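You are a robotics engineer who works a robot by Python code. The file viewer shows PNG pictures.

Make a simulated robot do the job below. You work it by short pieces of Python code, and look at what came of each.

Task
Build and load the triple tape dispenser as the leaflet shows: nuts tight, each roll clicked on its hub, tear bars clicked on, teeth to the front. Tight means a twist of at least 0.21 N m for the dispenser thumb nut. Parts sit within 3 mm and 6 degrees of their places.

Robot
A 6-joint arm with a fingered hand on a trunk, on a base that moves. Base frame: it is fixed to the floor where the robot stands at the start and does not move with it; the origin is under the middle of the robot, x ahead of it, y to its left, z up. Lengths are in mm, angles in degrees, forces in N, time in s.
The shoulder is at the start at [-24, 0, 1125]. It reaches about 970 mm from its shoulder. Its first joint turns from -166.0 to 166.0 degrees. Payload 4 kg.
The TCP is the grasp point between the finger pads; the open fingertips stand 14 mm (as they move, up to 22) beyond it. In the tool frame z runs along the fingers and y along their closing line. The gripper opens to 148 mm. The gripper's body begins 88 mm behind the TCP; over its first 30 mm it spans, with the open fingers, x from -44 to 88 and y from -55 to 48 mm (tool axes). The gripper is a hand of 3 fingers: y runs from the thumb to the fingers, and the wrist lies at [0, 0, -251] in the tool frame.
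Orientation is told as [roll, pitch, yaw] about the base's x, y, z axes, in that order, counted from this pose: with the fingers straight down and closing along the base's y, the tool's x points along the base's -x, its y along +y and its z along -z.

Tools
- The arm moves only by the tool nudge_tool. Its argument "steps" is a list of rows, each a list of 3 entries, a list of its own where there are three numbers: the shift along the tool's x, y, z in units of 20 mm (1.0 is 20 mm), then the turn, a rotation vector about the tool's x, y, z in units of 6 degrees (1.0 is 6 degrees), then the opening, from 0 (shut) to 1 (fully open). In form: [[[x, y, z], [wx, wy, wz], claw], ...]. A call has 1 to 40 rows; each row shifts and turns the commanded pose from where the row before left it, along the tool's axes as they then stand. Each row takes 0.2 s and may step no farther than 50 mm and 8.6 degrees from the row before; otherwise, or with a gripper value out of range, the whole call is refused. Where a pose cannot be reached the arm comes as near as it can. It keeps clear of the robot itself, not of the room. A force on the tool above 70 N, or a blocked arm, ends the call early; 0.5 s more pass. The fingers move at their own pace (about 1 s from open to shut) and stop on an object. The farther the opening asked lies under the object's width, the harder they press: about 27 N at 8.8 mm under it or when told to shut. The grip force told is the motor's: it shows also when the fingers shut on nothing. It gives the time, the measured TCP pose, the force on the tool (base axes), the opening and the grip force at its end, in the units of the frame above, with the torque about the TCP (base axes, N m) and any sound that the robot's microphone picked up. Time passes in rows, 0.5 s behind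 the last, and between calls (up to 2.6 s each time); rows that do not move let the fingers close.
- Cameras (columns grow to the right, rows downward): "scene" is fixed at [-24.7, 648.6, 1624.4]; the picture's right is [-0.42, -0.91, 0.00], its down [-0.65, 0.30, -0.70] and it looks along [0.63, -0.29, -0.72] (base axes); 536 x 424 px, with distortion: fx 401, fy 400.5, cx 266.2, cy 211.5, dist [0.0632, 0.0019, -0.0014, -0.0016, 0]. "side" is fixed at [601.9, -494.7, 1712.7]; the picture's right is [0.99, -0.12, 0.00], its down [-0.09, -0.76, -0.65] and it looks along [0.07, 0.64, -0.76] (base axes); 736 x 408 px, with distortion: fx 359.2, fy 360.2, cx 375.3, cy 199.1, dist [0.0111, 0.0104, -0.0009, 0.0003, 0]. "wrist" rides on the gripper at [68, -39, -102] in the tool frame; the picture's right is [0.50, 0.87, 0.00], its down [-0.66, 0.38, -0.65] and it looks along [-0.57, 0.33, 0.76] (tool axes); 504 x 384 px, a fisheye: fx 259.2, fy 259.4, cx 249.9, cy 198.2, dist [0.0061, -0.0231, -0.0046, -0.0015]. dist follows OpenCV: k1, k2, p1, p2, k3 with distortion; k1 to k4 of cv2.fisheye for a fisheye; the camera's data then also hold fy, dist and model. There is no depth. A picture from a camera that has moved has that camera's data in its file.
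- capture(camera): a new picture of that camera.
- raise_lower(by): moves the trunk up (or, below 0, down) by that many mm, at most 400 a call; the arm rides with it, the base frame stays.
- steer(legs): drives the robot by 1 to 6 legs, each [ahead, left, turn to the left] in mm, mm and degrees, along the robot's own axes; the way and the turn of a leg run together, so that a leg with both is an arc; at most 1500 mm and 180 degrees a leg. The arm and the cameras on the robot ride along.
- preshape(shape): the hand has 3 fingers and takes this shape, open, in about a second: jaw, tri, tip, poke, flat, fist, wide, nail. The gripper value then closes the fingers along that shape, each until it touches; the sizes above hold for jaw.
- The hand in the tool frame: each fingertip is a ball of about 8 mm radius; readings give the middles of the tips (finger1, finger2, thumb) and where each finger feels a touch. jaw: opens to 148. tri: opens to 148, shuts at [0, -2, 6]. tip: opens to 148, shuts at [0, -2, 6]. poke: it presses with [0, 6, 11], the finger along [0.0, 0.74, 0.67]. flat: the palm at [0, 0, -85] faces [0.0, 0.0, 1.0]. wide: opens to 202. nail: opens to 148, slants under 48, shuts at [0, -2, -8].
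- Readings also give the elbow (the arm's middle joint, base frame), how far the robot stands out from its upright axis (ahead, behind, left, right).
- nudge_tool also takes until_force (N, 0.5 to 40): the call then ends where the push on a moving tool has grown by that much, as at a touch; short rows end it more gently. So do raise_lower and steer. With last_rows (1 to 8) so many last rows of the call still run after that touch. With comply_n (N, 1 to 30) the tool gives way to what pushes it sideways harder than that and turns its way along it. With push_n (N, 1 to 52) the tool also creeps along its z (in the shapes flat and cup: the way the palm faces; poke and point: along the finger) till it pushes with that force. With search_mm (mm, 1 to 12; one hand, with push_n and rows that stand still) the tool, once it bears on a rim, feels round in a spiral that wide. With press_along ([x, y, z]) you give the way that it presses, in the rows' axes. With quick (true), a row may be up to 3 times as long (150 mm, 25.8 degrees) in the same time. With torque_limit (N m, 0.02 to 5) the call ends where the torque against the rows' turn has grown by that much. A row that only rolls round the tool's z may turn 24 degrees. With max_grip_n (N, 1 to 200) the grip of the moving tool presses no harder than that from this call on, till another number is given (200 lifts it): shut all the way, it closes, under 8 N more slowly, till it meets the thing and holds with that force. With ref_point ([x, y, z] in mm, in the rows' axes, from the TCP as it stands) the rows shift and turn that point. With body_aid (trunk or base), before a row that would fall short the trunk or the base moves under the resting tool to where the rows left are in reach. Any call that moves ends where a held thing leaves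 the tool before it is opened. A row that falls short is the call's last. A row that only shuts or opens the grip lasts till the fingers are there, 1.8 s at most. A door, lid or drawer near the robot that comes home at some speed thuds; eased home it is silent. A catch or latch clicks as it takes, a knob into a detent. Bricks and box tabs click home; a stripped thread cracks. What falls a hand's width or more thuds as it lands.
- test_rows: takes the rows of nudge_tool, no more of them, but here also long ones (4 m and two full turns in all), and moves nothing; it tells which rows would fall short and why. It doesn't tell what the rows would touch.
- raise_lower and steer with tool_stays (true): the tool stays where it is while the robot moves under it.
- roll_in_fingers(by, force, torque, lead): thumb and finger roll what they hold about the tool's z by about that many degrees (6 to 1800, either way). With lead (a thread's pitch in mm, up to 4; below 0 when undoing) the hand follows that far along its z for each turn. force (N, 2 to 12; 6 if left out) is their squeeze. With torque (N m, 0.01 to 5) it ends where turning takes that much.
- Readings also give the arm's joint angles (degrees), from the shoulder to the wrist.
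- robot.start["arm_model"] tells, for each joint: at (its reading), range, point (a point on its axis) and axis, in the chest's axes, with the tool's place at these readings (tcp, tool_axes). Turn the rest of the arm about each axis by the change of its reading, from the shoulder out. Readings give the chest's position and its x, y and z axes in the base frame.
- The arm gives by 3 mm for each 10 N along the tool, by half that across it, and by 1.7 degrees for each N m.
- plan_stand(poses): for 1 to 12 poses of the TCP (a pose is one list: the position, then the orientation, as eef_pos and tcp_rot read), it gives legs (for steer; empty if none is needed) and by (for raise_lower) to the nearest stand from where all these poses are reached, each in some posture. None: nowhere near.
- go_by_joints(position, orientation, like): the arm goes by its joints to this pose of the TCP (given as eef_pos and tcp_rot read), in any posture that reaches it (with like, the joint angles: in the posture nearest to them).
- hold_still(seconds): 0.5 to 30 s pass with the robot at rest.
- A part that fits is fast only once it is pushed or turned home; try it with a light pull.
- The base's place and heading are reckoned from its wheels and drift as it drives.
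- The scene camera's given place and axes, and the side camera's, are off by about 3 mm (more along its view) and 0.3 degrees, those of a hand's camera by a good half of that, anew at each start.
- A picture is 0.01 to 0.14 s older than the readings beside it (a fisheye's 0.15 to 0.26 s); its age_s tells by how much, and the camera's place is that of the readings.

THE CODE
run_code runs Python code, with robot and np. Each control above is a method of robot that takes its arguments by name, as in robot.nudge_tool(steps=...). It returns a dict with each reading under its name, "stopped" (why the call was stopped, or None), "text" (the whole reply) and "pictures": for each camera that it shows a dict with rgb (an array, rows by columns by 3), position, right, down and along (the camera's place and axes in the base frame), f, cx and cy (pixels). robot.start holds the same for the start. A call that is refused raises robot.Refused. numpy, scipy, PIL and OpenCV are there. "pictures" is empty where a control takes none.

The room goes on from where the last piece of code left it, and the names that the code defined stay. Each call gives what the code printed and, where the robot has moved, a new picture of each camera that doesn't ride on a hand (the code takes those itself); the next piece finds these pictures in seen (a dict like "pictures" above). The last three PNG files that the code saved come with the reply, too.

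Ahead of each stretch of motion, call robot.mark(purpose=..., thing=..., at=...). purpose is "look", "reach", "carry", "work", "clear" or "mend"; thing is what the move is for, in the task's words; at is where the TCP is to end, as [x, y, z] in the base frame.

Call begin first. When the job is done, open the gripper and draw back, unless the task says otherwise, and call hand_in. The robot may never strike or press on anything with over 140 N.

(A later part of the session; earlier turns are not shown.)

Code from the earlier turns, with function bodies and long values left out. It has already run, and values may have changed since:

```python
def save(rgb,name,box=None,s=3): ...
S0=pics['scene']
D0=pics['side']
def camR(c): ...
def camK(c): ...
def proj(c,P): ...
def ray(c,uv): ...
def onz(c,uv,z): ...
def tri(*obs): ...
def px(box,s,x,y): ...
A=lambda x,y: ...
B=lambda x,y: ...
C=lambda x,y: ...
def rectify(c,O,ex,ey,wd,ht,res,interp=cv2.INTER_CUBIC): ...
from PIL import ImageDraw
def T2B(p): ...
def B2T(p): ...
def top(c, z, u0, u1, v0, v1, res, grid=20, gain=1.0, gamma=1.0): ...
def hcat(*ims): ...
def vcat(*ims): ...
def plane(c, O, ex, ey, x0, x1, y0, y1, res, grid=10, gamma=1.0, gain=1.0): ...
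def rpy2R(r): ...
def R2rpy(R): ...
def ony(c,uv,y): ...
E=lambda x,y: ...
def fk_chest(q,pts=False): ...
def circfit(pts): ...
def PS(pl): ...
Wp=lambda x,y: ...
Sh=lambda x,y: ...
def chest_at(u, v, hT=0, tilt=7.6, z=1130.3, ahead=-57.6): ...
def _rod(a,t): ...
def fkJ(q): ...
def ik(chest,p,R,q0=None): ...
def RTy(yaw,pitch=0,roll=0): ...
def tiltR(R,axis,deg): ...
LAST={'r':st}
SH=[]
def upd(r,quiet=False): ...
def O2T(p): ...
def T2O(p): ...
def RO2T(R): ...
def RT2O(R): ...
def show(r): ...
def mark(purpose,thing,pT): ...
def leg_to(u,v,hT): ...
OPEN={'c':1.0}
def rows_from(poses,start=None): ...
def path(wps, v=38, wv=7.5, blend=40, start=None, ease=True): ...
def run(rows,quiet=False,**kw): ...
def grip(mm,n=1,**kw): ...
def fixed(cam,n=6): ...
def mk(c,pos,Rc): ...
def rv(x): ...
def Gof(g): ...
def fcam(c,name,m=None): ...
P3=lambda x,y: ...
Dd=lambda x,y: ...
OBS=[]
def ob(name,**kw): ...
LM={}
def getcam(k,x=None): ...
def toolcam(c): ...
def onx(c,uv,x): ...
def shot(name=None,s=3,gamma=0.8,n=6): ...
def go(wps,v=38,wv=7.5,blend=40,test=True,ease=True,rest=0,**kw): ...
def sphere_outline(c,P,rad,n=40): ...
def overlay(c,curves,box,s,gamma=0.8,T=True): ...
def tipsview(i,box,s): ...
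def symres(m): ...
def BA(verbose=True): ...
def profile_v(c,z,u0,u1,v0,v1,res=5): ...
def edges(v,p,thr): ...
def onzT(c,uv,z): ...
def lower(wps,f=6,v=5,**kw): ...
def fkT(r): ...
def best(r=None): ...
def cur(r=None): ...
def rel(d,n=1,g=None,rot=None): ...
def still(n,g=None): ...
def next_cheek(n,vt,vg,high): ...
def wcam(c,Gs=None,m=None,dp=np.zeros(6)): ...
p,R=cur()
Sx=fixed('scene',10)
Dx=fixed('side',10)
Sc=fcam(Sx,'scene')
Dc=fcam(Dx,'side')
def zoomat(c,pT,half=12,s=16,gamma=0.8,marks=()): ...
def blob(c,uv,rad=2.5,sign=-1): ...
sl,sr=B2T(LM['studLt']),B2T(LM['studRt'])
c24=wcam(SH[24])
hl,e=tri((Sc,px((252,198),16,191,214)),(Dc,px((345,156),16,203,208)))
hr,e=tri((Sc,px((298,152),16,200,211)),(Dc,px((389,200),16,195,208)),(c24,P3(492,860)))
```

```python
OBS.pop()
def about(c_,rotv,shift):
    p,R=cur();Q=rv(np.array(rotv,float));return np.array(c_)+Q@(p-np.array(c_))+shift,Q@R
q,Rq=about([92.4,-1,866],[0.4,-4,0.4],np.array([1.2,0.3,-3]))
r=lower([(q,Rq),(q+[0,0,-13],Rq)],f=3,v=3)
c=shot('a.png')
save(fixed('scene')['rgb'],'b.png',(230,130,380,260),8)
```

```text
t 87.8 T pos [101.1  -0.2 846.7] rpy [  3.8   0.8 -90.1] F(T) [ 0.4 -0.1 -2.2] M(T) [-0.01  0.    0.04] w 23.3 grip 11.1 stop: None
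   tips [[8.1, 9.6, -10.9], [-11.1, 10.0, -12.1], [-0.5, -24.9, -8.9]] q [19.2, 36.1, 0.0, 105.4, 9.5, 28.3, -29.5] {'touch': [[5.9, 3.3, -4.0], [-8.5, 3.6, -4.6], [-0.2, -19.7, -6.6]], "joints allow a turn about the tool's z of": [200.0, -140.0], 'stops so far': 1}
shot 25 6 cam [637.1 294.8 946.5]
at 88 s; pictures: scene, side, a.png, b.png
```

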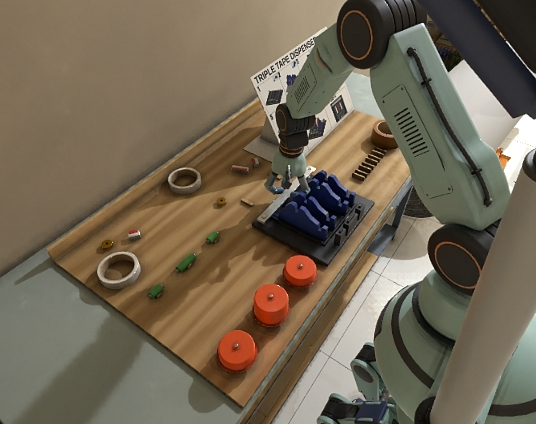

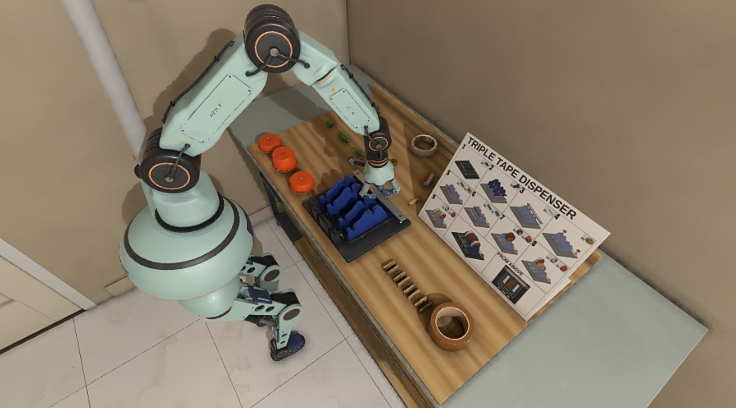

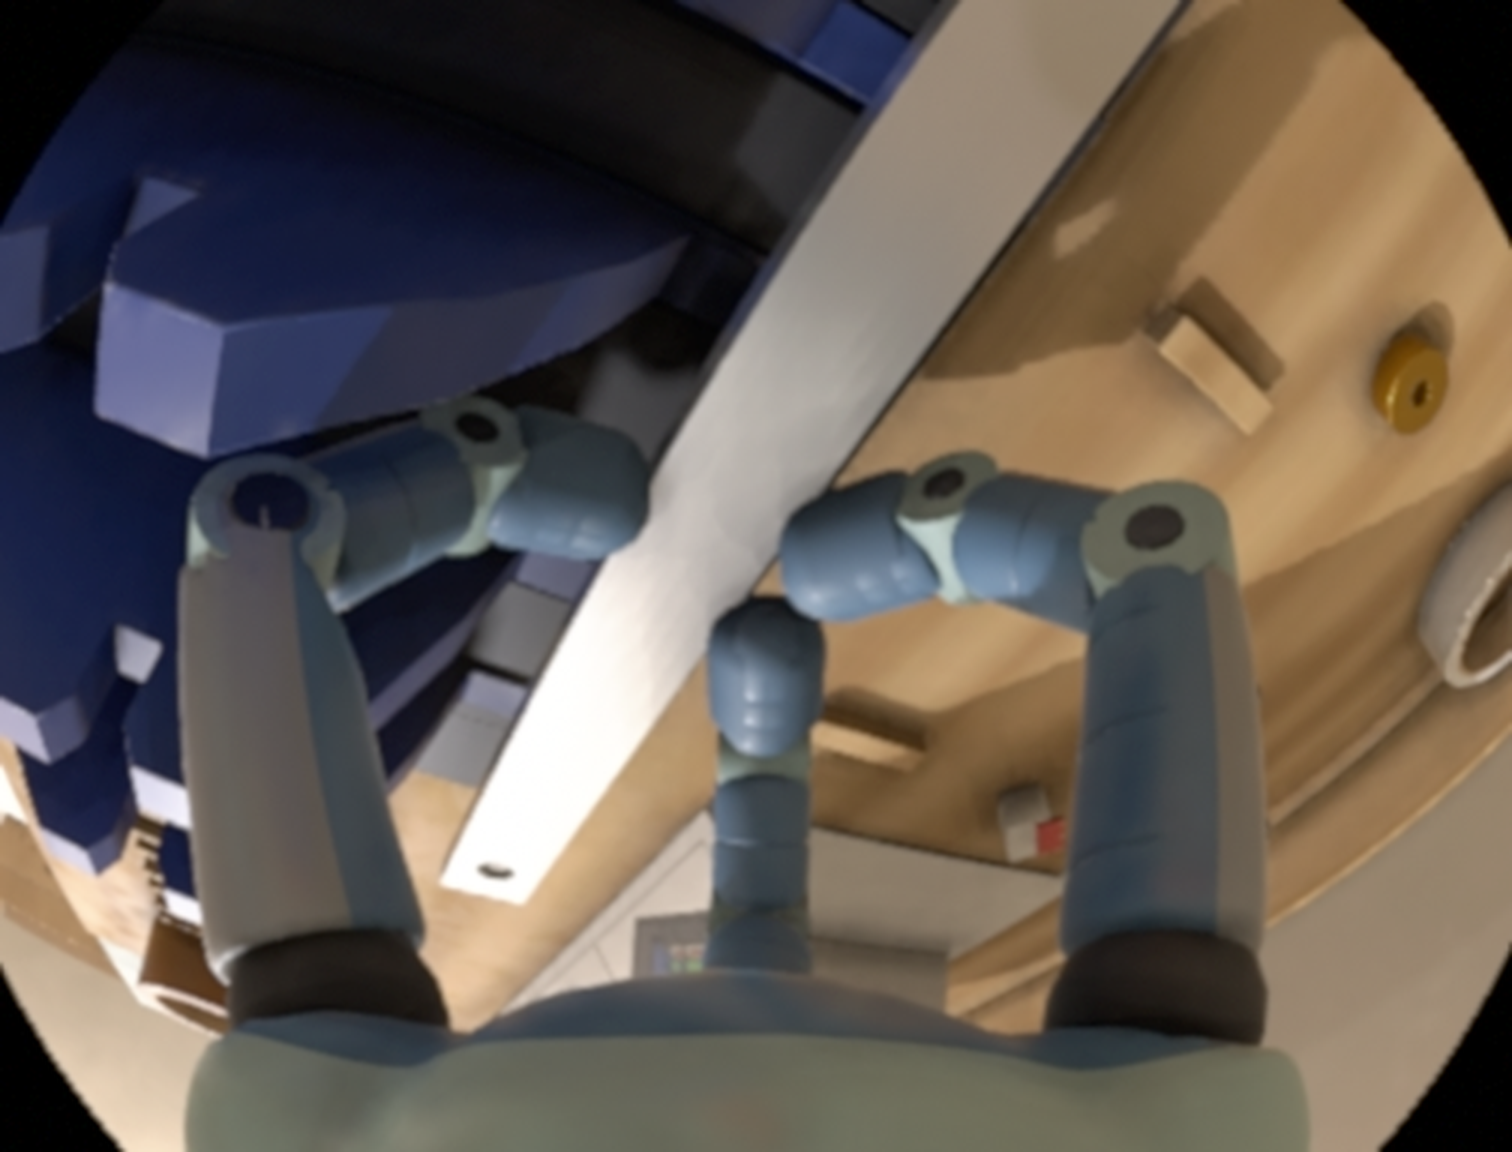

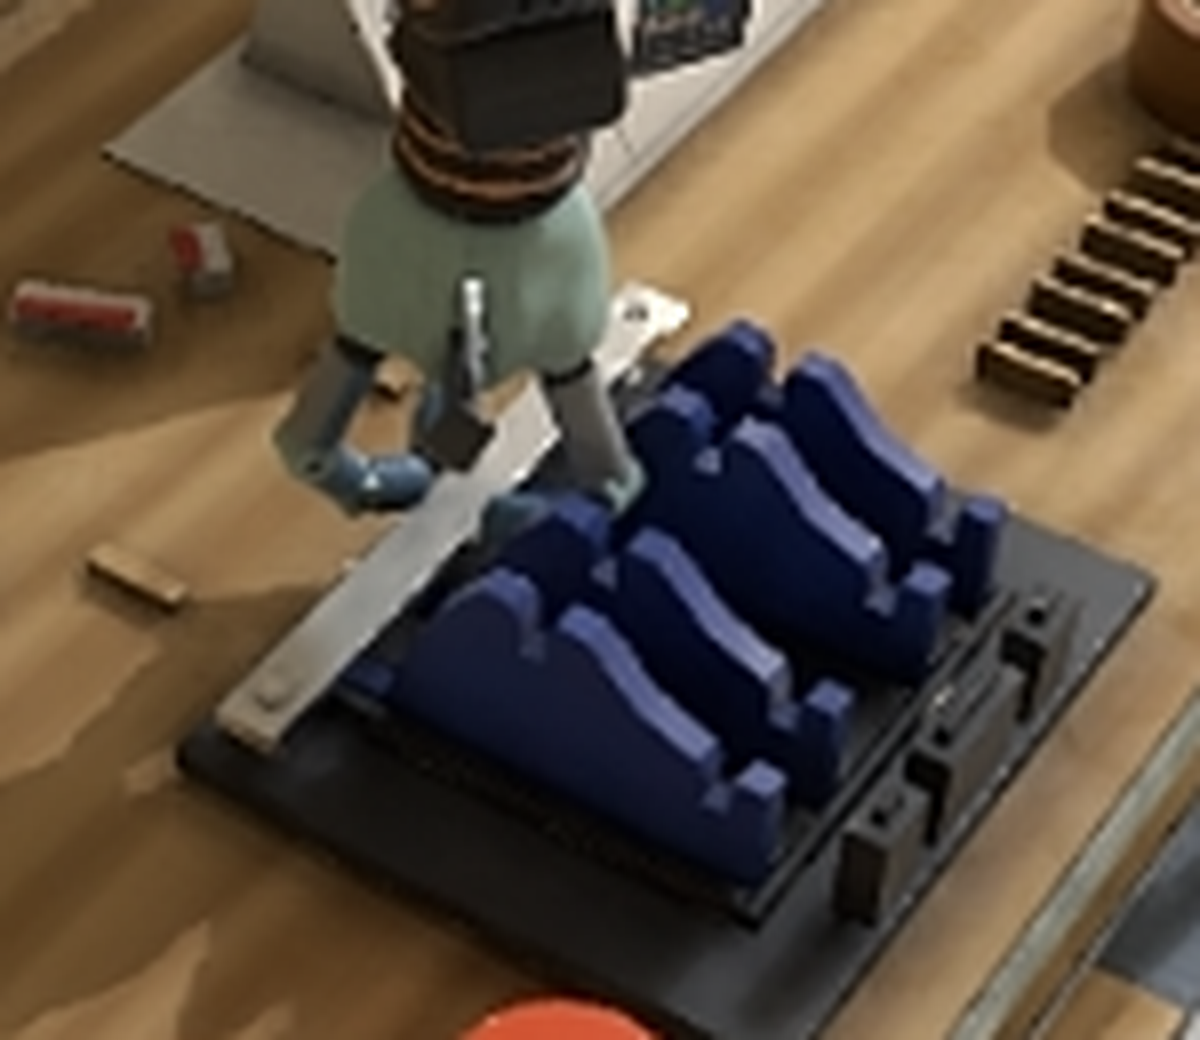

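```python
Sx=fixed('scene',10);Dx=fixed('side',10);Sc=fcam(Sx,'scene');Dc=fcam(Dx,'side');c25=wcam(SH[25])
sr=np.array([93.3,-115.3,852.5]);sl=np.array([93.9,113.9,852.5])
vcat(hcat(zoomat(Sc,sl),zoomat(Sc,sr),zoomat(Dc,sl),zoomat(Dc,sr)),hcat(zoomat(c25,sr,20,16,1.5))).save('a.png')
```

```text
at 88 s; pictures: a.png
```

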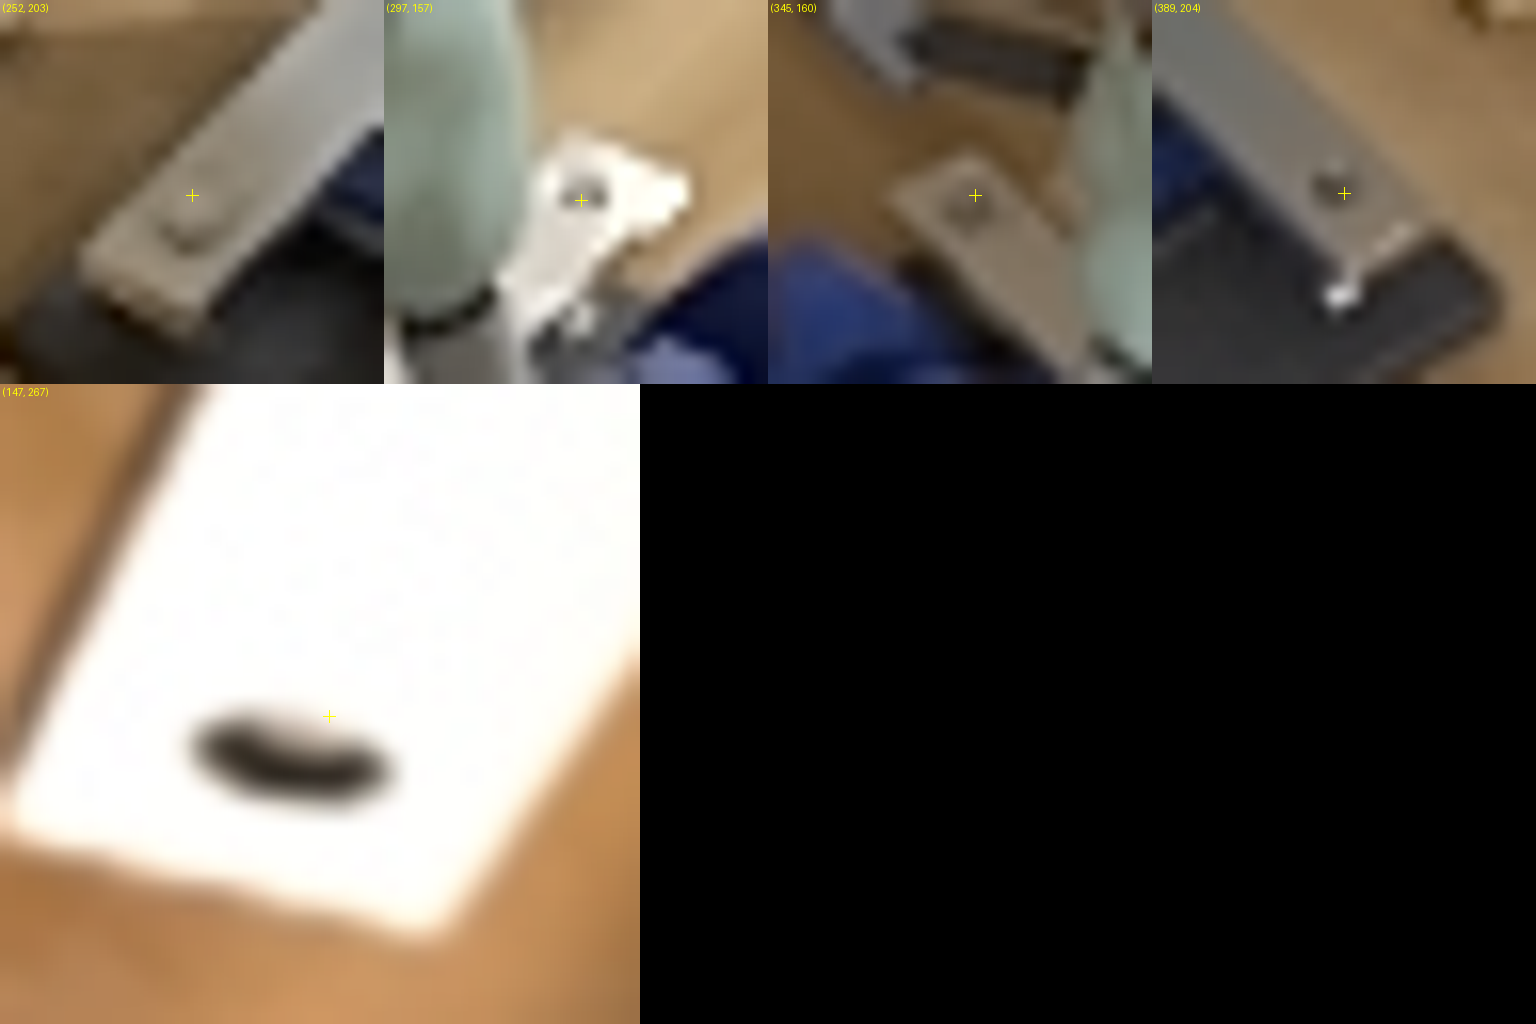

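```python
p,R=cur()
r=lower([(p+[0.3,0,-19],R)],f=4,v=3)
c=shot('a.png')
save(fixed('scene')['rgb'],'b.png',(230,130,380,260),8)
```

```text
t 89.5 T pos [101.6   0.2 834.8] rpy [  3.8   0.8 -90.1] F(T) [-0.  -1.  -1.6] M(T) [ 0.   -0.01 -0.01] w 23.4 grip 10.8 stop: stopped in row 6: the force on the tool changed by as much as was asked; the commanded pose now lies on the row's line, as far along as the tool got
   tips [[8.1, 9.6, -10.9], [-11.1, 10.0, -12.1], [-0.5, -24.9, -8.9]] q [19.1, 37.6, 0.0, 105.1, 9.8, 27.2, -29.8] {'touch': [[5.2, 3.9, -3.9], [-8.2, 3.9, -5.4], [-0.3, -19.6, -5.8]], "joints allow a turn about the tool's z of": [200.0, -140.0], 'stops so far': 1, 'stopped in row 6': "the force on the tool changed by as much as was asked; the commanded pose now lies on the row's line, as far along as the tool got"}
shot 26 6 cam [638.1 294.  935.3]
at 90 s; pictures: scene, side, a.png, b.png
```

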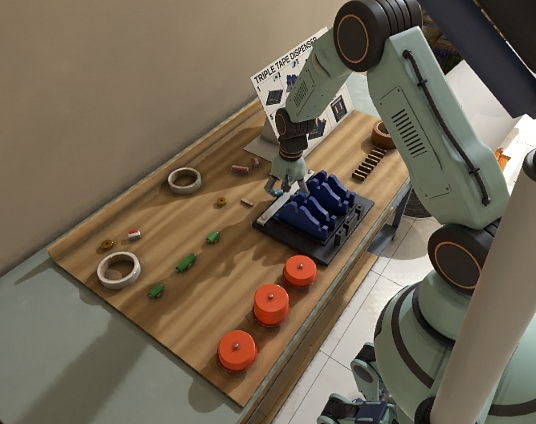

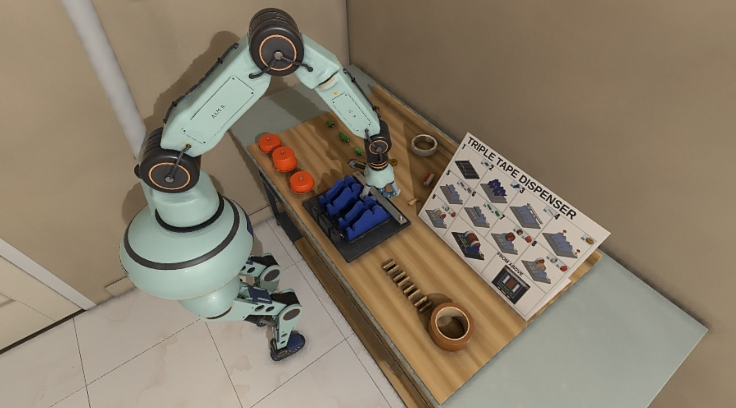

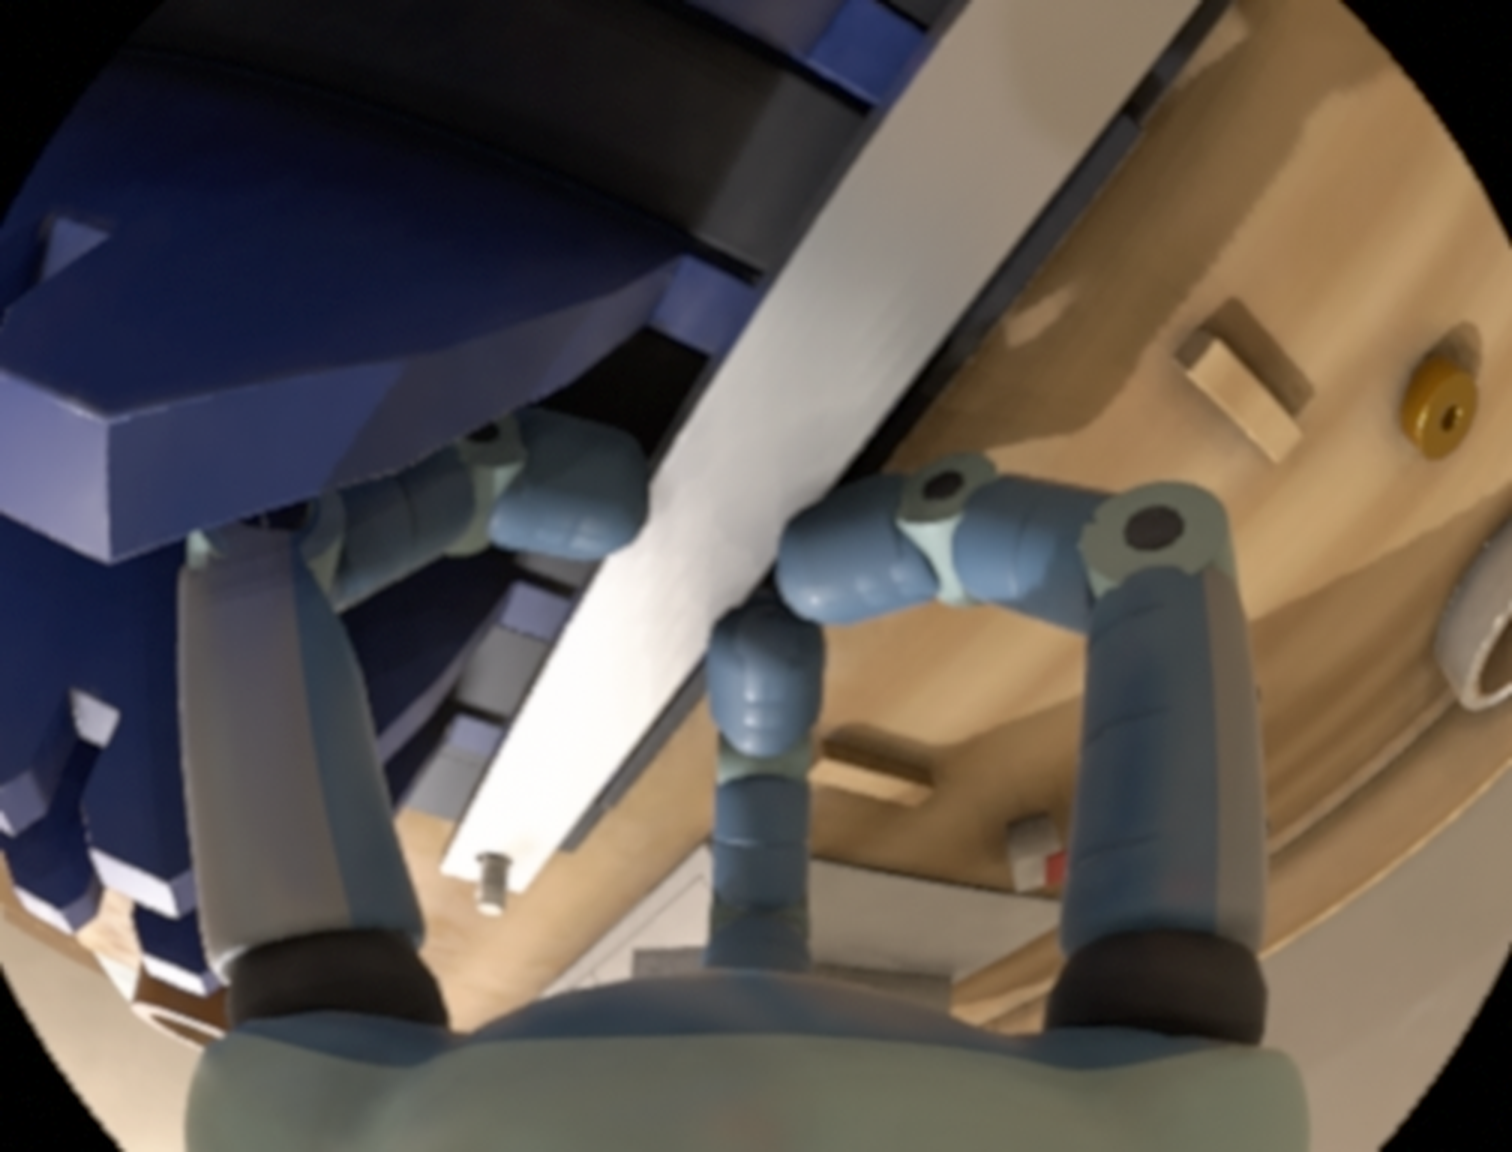

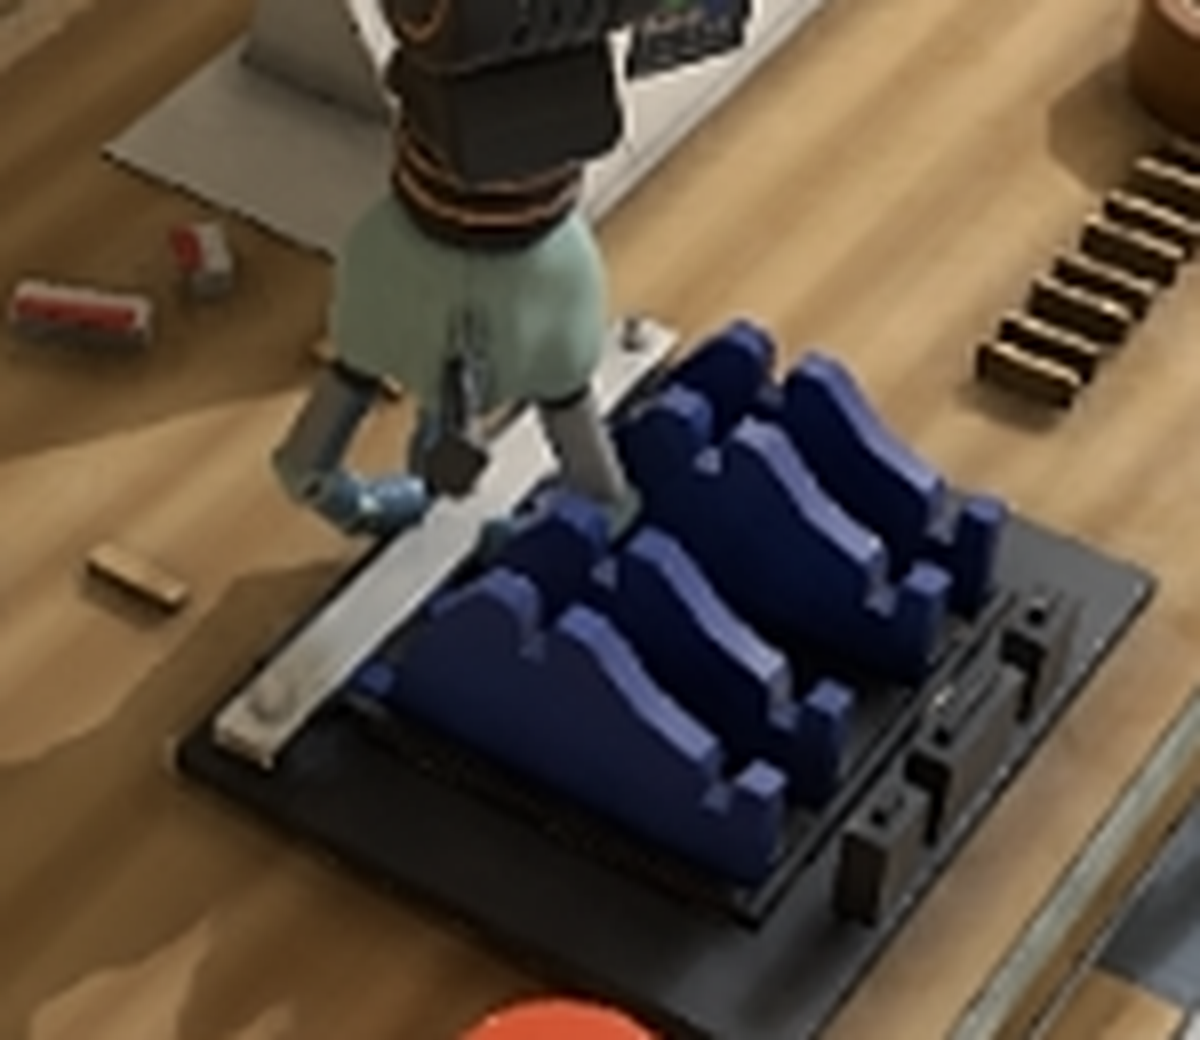

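```python
p,R=cur();mark('clear','clamp bar',p+[8,0,40])
run(rel([0,0,1],1,g=40)+still(1,g=40),quiet=True)
mark('reach','thumb nut 1',[246.1,110.4,809])
r=go([(p+[4,0,40],R,44),([200,70,880],RTy(-72),46),([246.1,110.4,838],RTy(-66),44)],blend=20,rest=3)
c=shot('a.png')
top(wcam(c),818,215,280,80,145,12,5).save('b.png')
save(fixed('scene')['rgb'],'c.png',(230,130,380,260),6)
```

```text
t 92.7 T pos [244.2 111.1 838.1] rpy [  0.2  -0.1 -65.9] F(T) [ 0.5  0.2 -0.3] M(T) [ 0.02 -0.01  0.01] w 43.0 grip 0.0 stop: None
   tips [[25.5, 15.5, -7.6], [-25.9, 14.8, -7.7], [-0.1, -29.6, -8.1]] q [3.9, 51.1, 0.0, 72.5, 0.7, 48.7, -30.9] {'mean force': [0.17, -0.06, -0.06], "joints allow a turn about the tool's z of": [200.0, -140.0], 'stops so far': 1}
shot 27 6 cam [700.7 434.9 940. ]
at 93 s; pictures: scene, side, a.png, b.png, c.png
```

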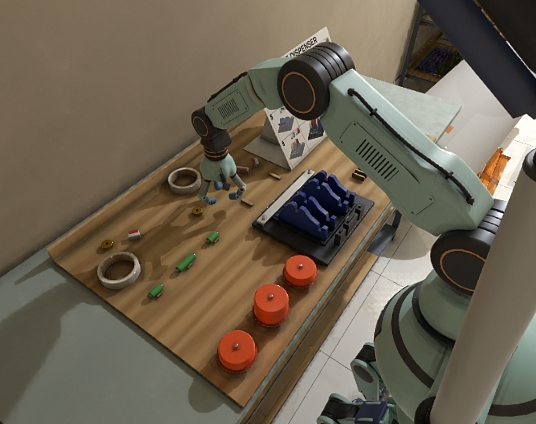

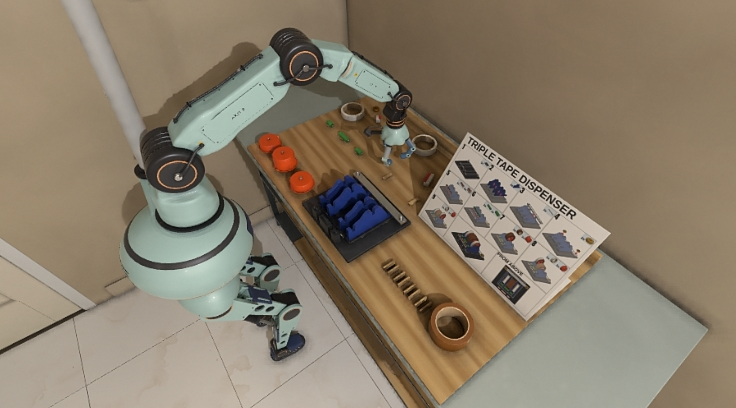

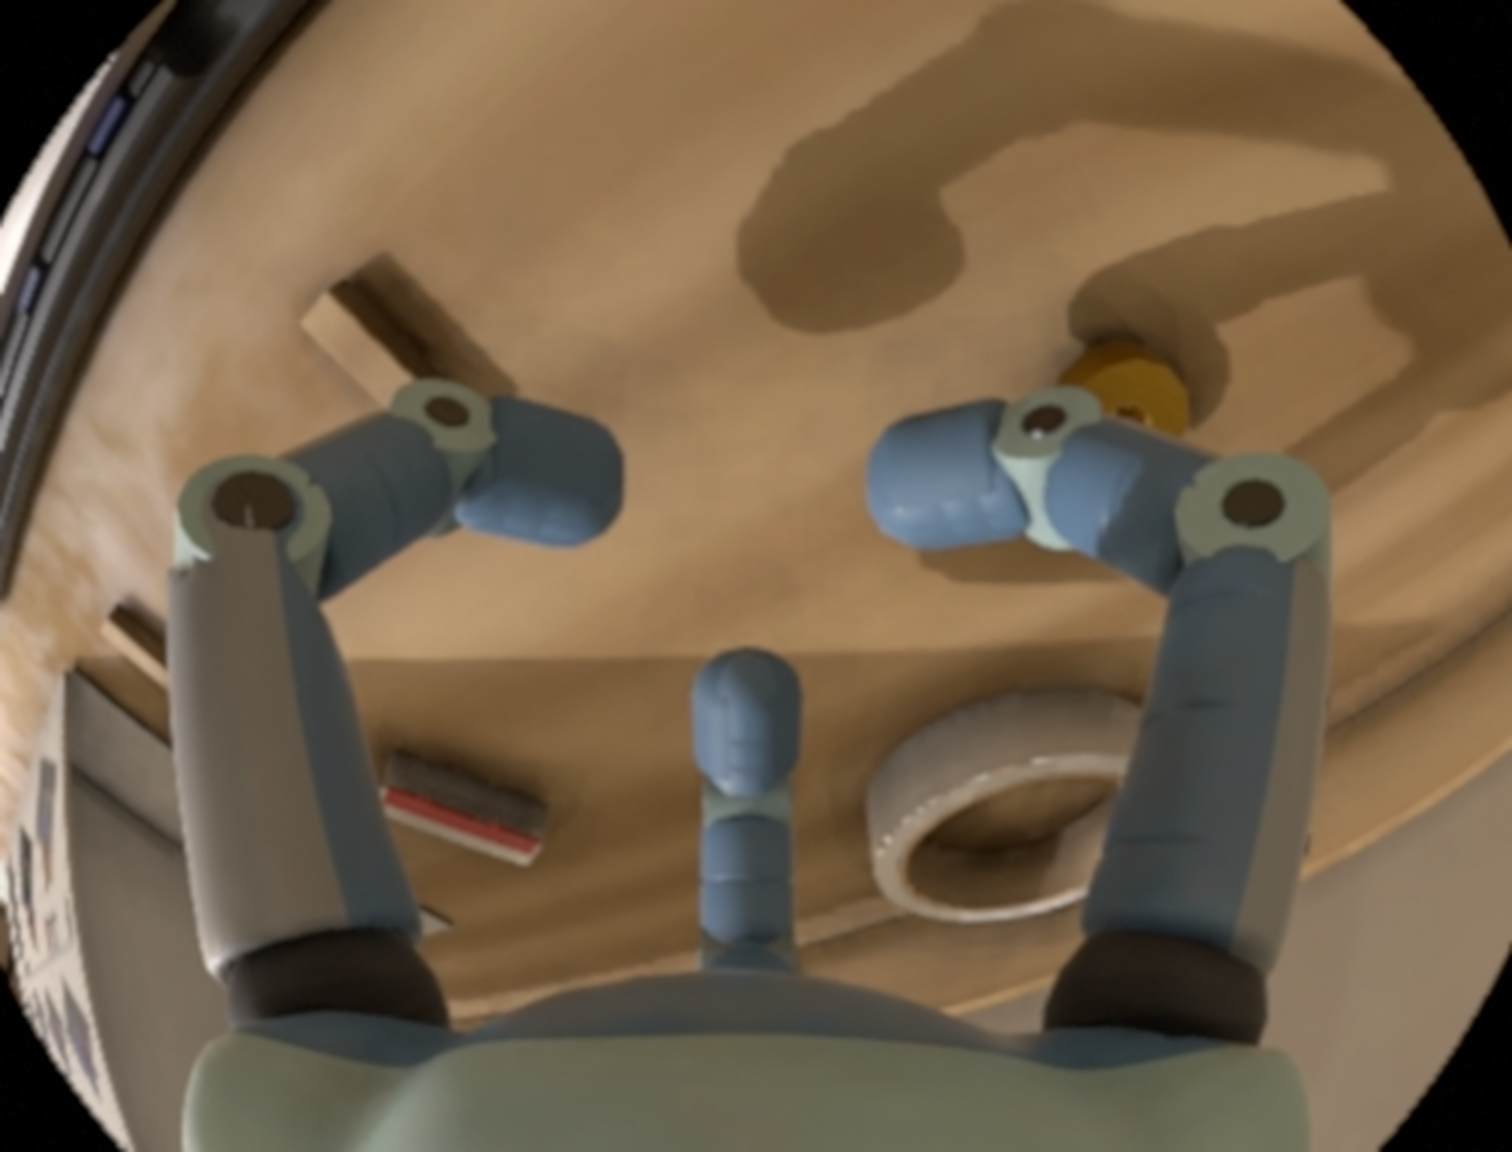

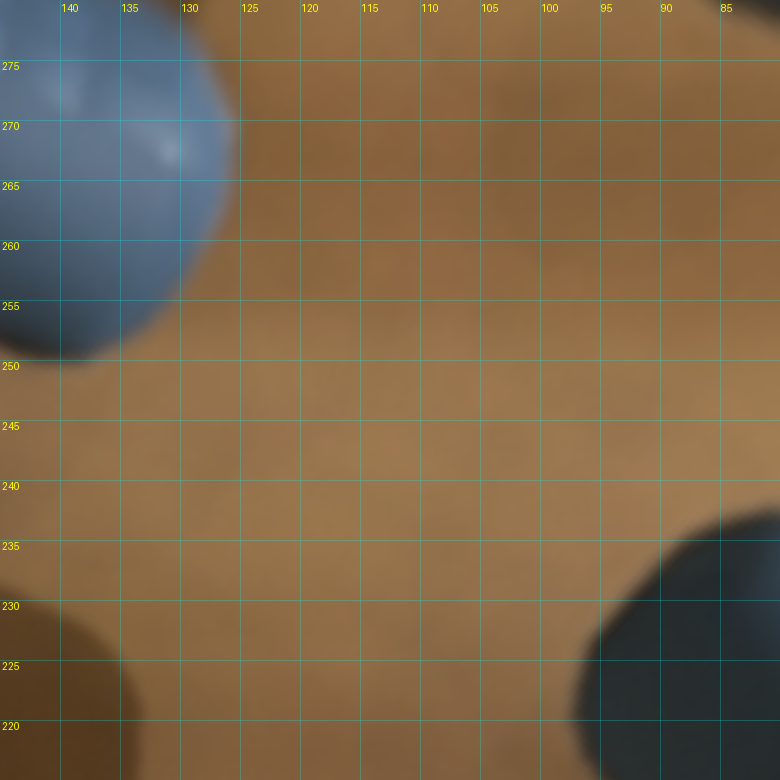

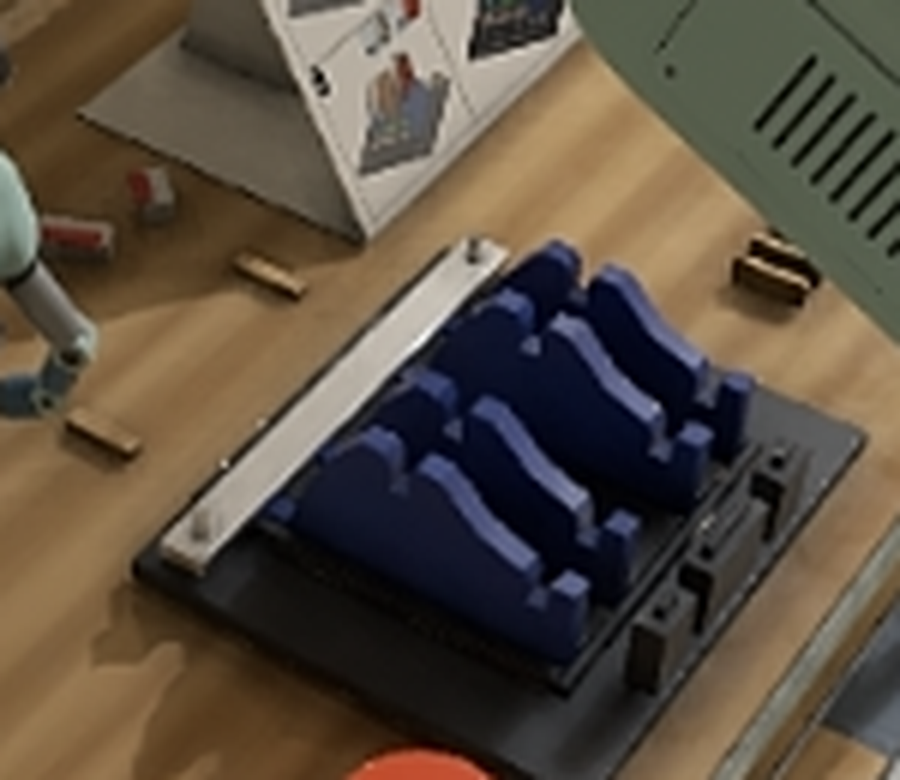

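```python
OPEN['c']=40/148
out,rw=path([(p+[4,0,40],R,44),([200,70,880],RTy(-72),46),([246.1,110.4,838],RTy(-66),44)],blend=20,start=(p,R))
OPEN['c']=44/148
for q_,Rq_,g_ in out: print(q_.round(1),R2rpy(Rq_).round(1),round(g_*148))
print(LAST['r']['text'])
c27=wcam(SH[27]);Sx=fixed('scene',10);Dx=fixed('side',10);Sc=fcam(Sx,'scene');Dc=fcam(Dx,'side')
print(onzT(c27,P3(1132,414),818))
hcat(top(Sc,818,200,320,80,220,5,10),top(c27,818,200,320,80,220,5,10)).save('a.png')
save(Dx['rgb'],'b.png',(340,100,450,210),8)
```

```text
[103.4   0.2 853. ] [  3.8   0.8 -90.1] 42
[115.5   7.6 874.4] [  3.4   0.7 -88.3] 44
[141.7  26.9 876.8] [  2.4   0.4 -83.2] 45
[168.5  46.7 878.3] [  1.3   0.1 -78. ] 45
[194.9  66.4 878.2] [  0.2   0.  -72.9] 46
[217.1  85.  864.4] [  0.    0.  -69.8] 45
[237.8 103.1 845.5] [  0.    0.  -67.1] 44
[246.1 110.4 838. ] [  0.   0. -66.] 44
time: 92.7
eef_pos: [778.7, 427.6, 838.6]
tcp_rot: [0.2, -0.1, -35.8]
wrist_force: [0.3, 0.4, -0.3]
mean force: [0.17, -0.06, -0.06]
torque: [0.02, 0.0, 0.01]
gripper_width: 43.0
finger_force: 0.0
shape: nail
fingertips: [[25.5, 15.5, -7.6], [-25.9, 14.8, -7.7], [-0.1, -29.6, -8.1]]
joint angles: [3.9, 51.1, 0.0, 72.5, 0.7, 48.7, -30.9]
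elbow: [513.0, 315.4, 1285.5]
joints allow a turn about the tool's z of: [200.0, -140.0]
trunk travel left (down, up): [-275.0, 42.0]
robot x, y, heading: [222.8, 187.6, 27.9]
stands out: [671.0, 278.0, 334.0, 260.0]
chest position: [180.0, 160.4, 1129.3]
chest axes: [[0.8776, 0.4607, -0.1323], [-0.4648, 0.8854, 0.0], [0.1171, 0.0615, 0.9912]]
stops so far: 1
[273.58 180.16 818.  ]
at 93 s; pictures: a.png, b.png
```

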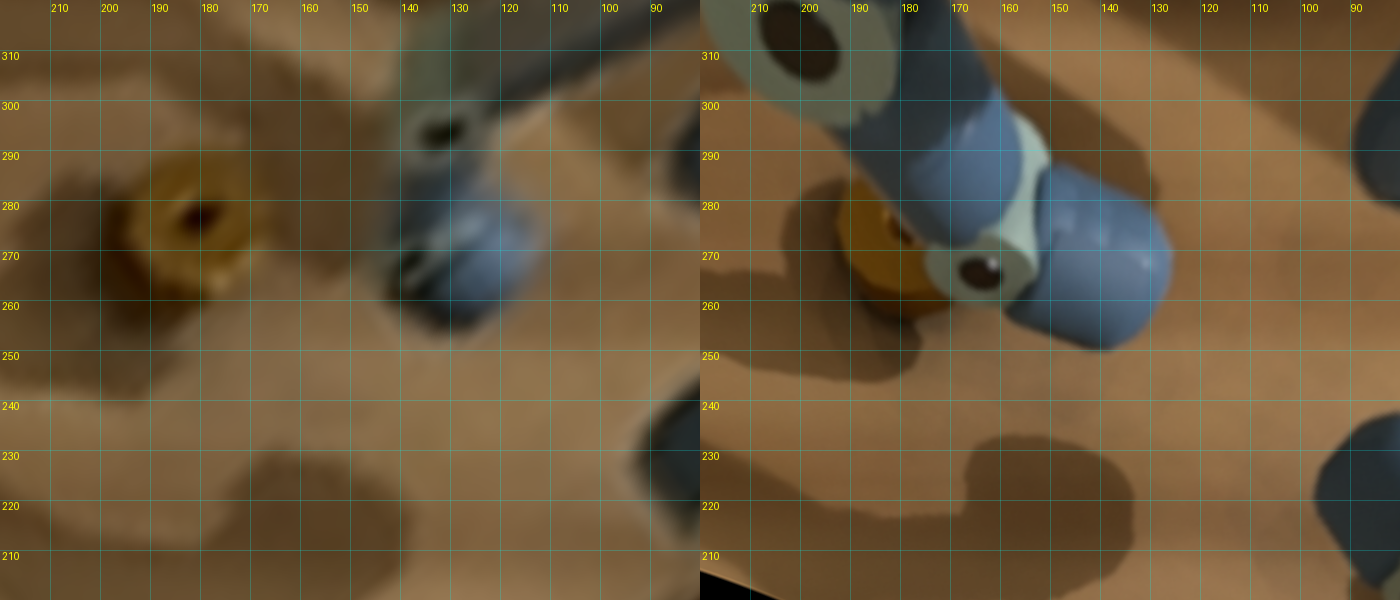

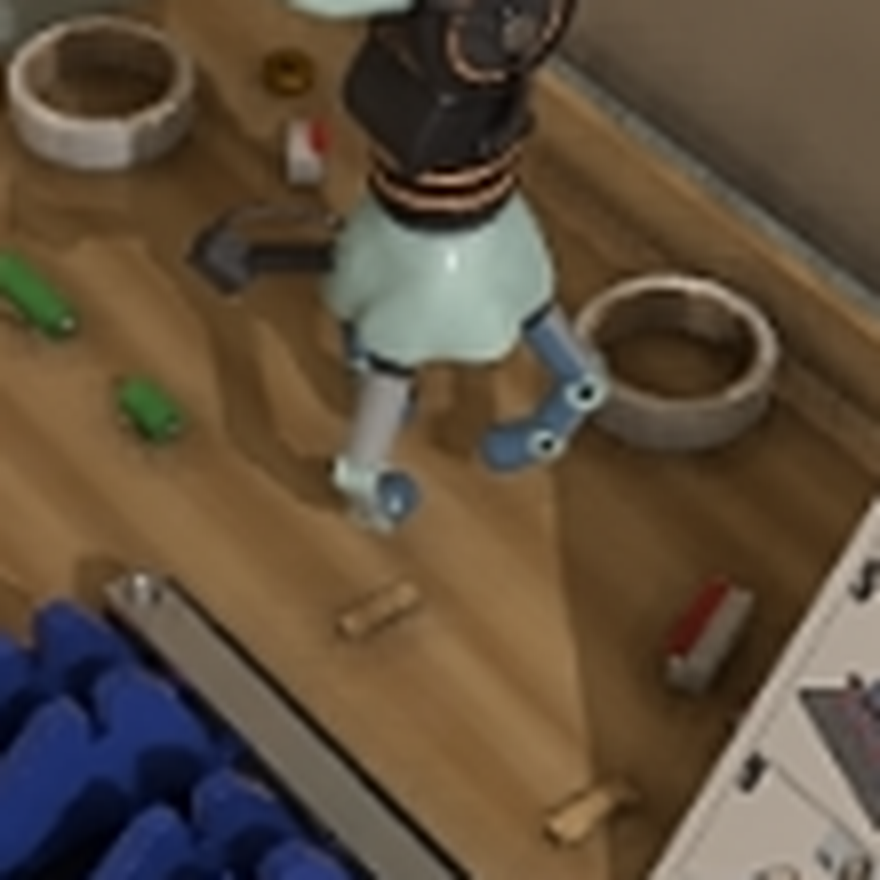

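```python
_path=path
def path(wps,v=38,wv=7.5,blend=40,start=None,ease=True):
    out,rw=_path(wps,v,wv,blend,start,ease)
    # opening: whole steps only, taken at the start of the stretch that leads to a waypoint
    gs=[OPEN['c']]+[w_[2]/148. for w_ in wps if len(w_)>2 and w_[2] is not None];k=0
    for row in rw:
        while k<len(gs)-1 and abs(row[2]-gs[k])>1e-9 and not (k>0 and min(gs[k-1],gs[k])-1e-9<=row[2]<=max(gs[k-1],gs[k])+1e-9 and (row[2]-prev)*(gs[k]-gs[k-1])>=-1e-12): k+=1
        prev=row[2];row[2]=float(gs[k])
    rw[-1][2]=float(gs[-1])
    return out,rw
mark('mend','thumb nut 1',[274.3,180.3,809])
r=go([([274.3,180.3,832],RTy(-66))],v=25,rest=3)
c=shot('a.png')
top(wcam(c),818,245,305,150,210,12,5).save('b.png')
```

```text
t 94.4 T pos [274.5 180.5 833.1] rpy [ -0.2   0.2 -65.9] F(T) [ 0.2 -0.8  0.5] M(T) [-0.01 -0.   -0.01] w 42.7 grip 0.0 stop: None
   tips [[25.5, 15.5, -7.6], [-25.9, 14.8, -7.7], [-0.1, -29.6, -8.1]] q [-2.4, 56.0, 0.0, 62.8, -0.3, 53.8, -24.0] {'mean force': [0.46, 0.07, 0.29], "joints allow a turn about the tool's z of": [190.0, -140.0], 'stops so far': 1}
shot 28 6 cam [692.8 510.  935.2]
at 94 s; pictures: scene, side, a.png, b.png
```

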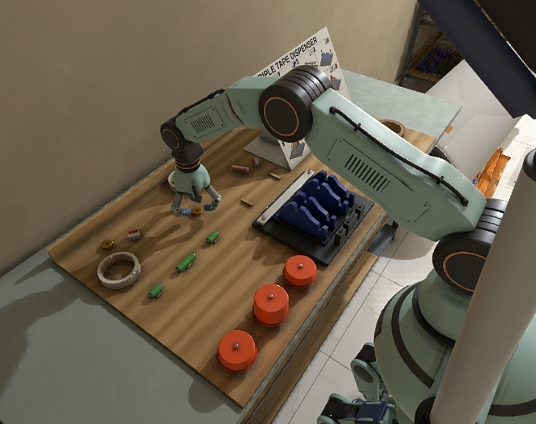

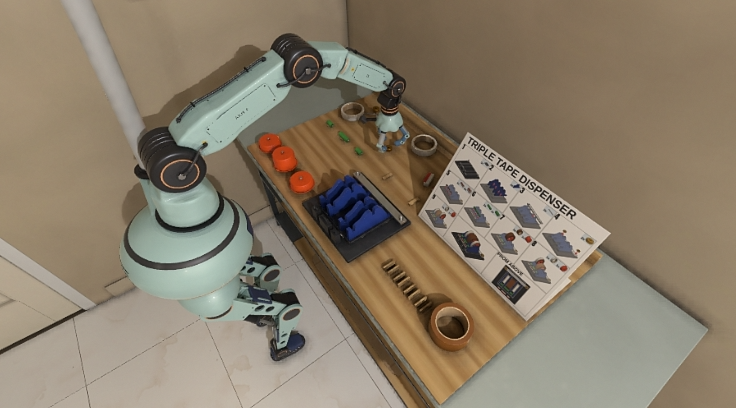

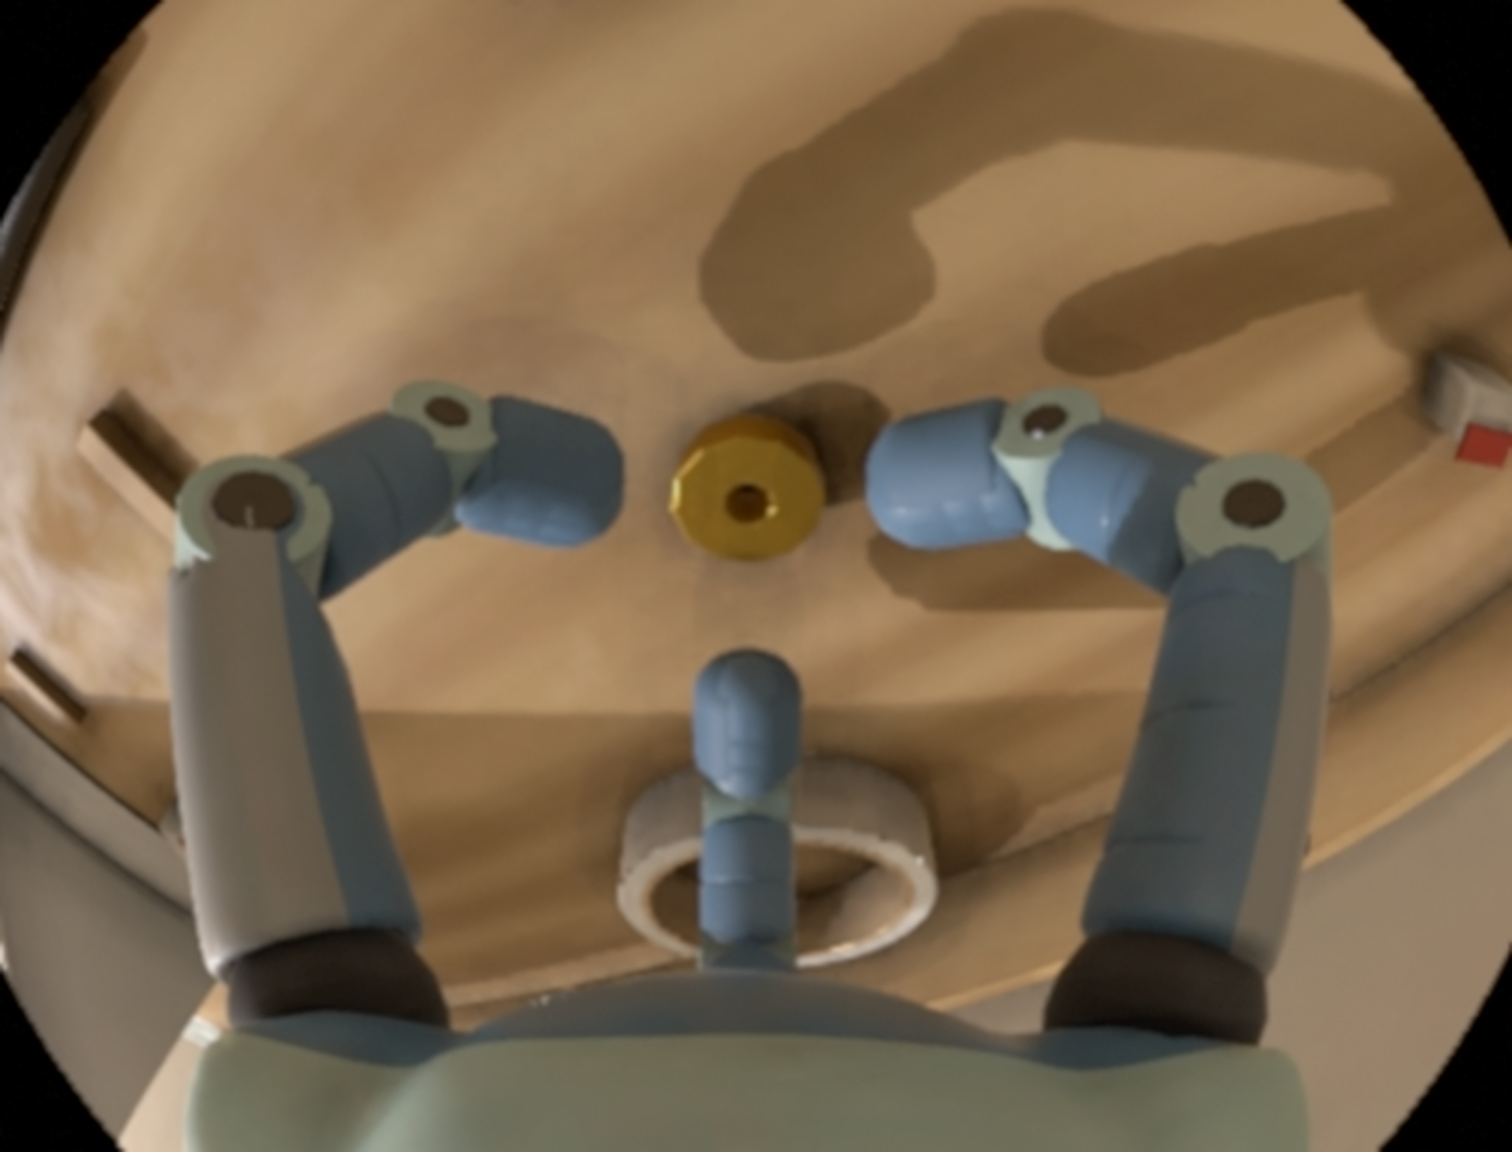

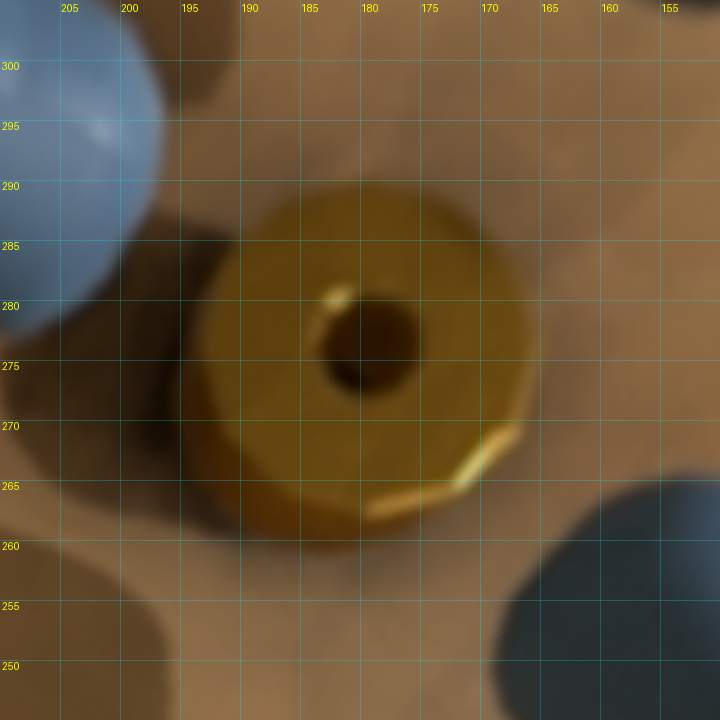

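```python
mark('reach','thumb nut 1',[275.3,179.9,808.5])
p,R=cur()
r=run(rel(np.array([275.3,179.9,811.5])-p,3)+still(7),push_n=3)
r=run(still(6,g=0),push_n=2,max_grip_n=8)
c=shot('a.png')
```

```text
t 96.9 T pos [275.7 179.  807.7] rpy [ -0.2   0.2 -65.9] F(T) [ 0.1 -0.3  2.8] M(T) [-0.02  0.03  0.02] w 39.6 grip 0.0 stop: None
   tips [[20.4, 12.4, -11.2], [-20.5, 12.4, -9.5], [0.2, -27.9, -9.5]] q [-2.3, 58.8, 0.0, 61.5, -0.3, 52.3, -24.0] {'mean force': [-0.05, -0.06, 2.9], 'touch': [None, None, [-0.3, -27.5, -2.6]], "joints allow a turn about the tool's z of": [190.0, -140.0], 'stops so far': 1}
t 98.6 T pos [275.7 178.6 808.7] rpy [ -0.2   0.2 -65.9] F(T) [-0.7 -1.1 -1.1] M(T) [-0.01  0.   -0.01] w 24.5 grip 8.4 stop: None
   tips [[17.4, 9.6, -8.8], [-16.2, 8.4, -9.7], [-0.1, -21.2, -8.8]] q [-2.3, 58.6, 0.0, 61.6, -0.3, 52.4, -24.1] {'mean force': [0.15, 0.18, 2.18], 'touch': [[12.1, 5.6, -8.8], [-11.2, 9.1, -9.4], [0.5, -14.3, -9.3]], "joints allow a turn about the tool's z of": [190.0, -140.0], 'stops so far': 1}
shot 29 6 cam [695.1 509.7 911.5]
at 99 s; pictures: scene, side, a.png
```

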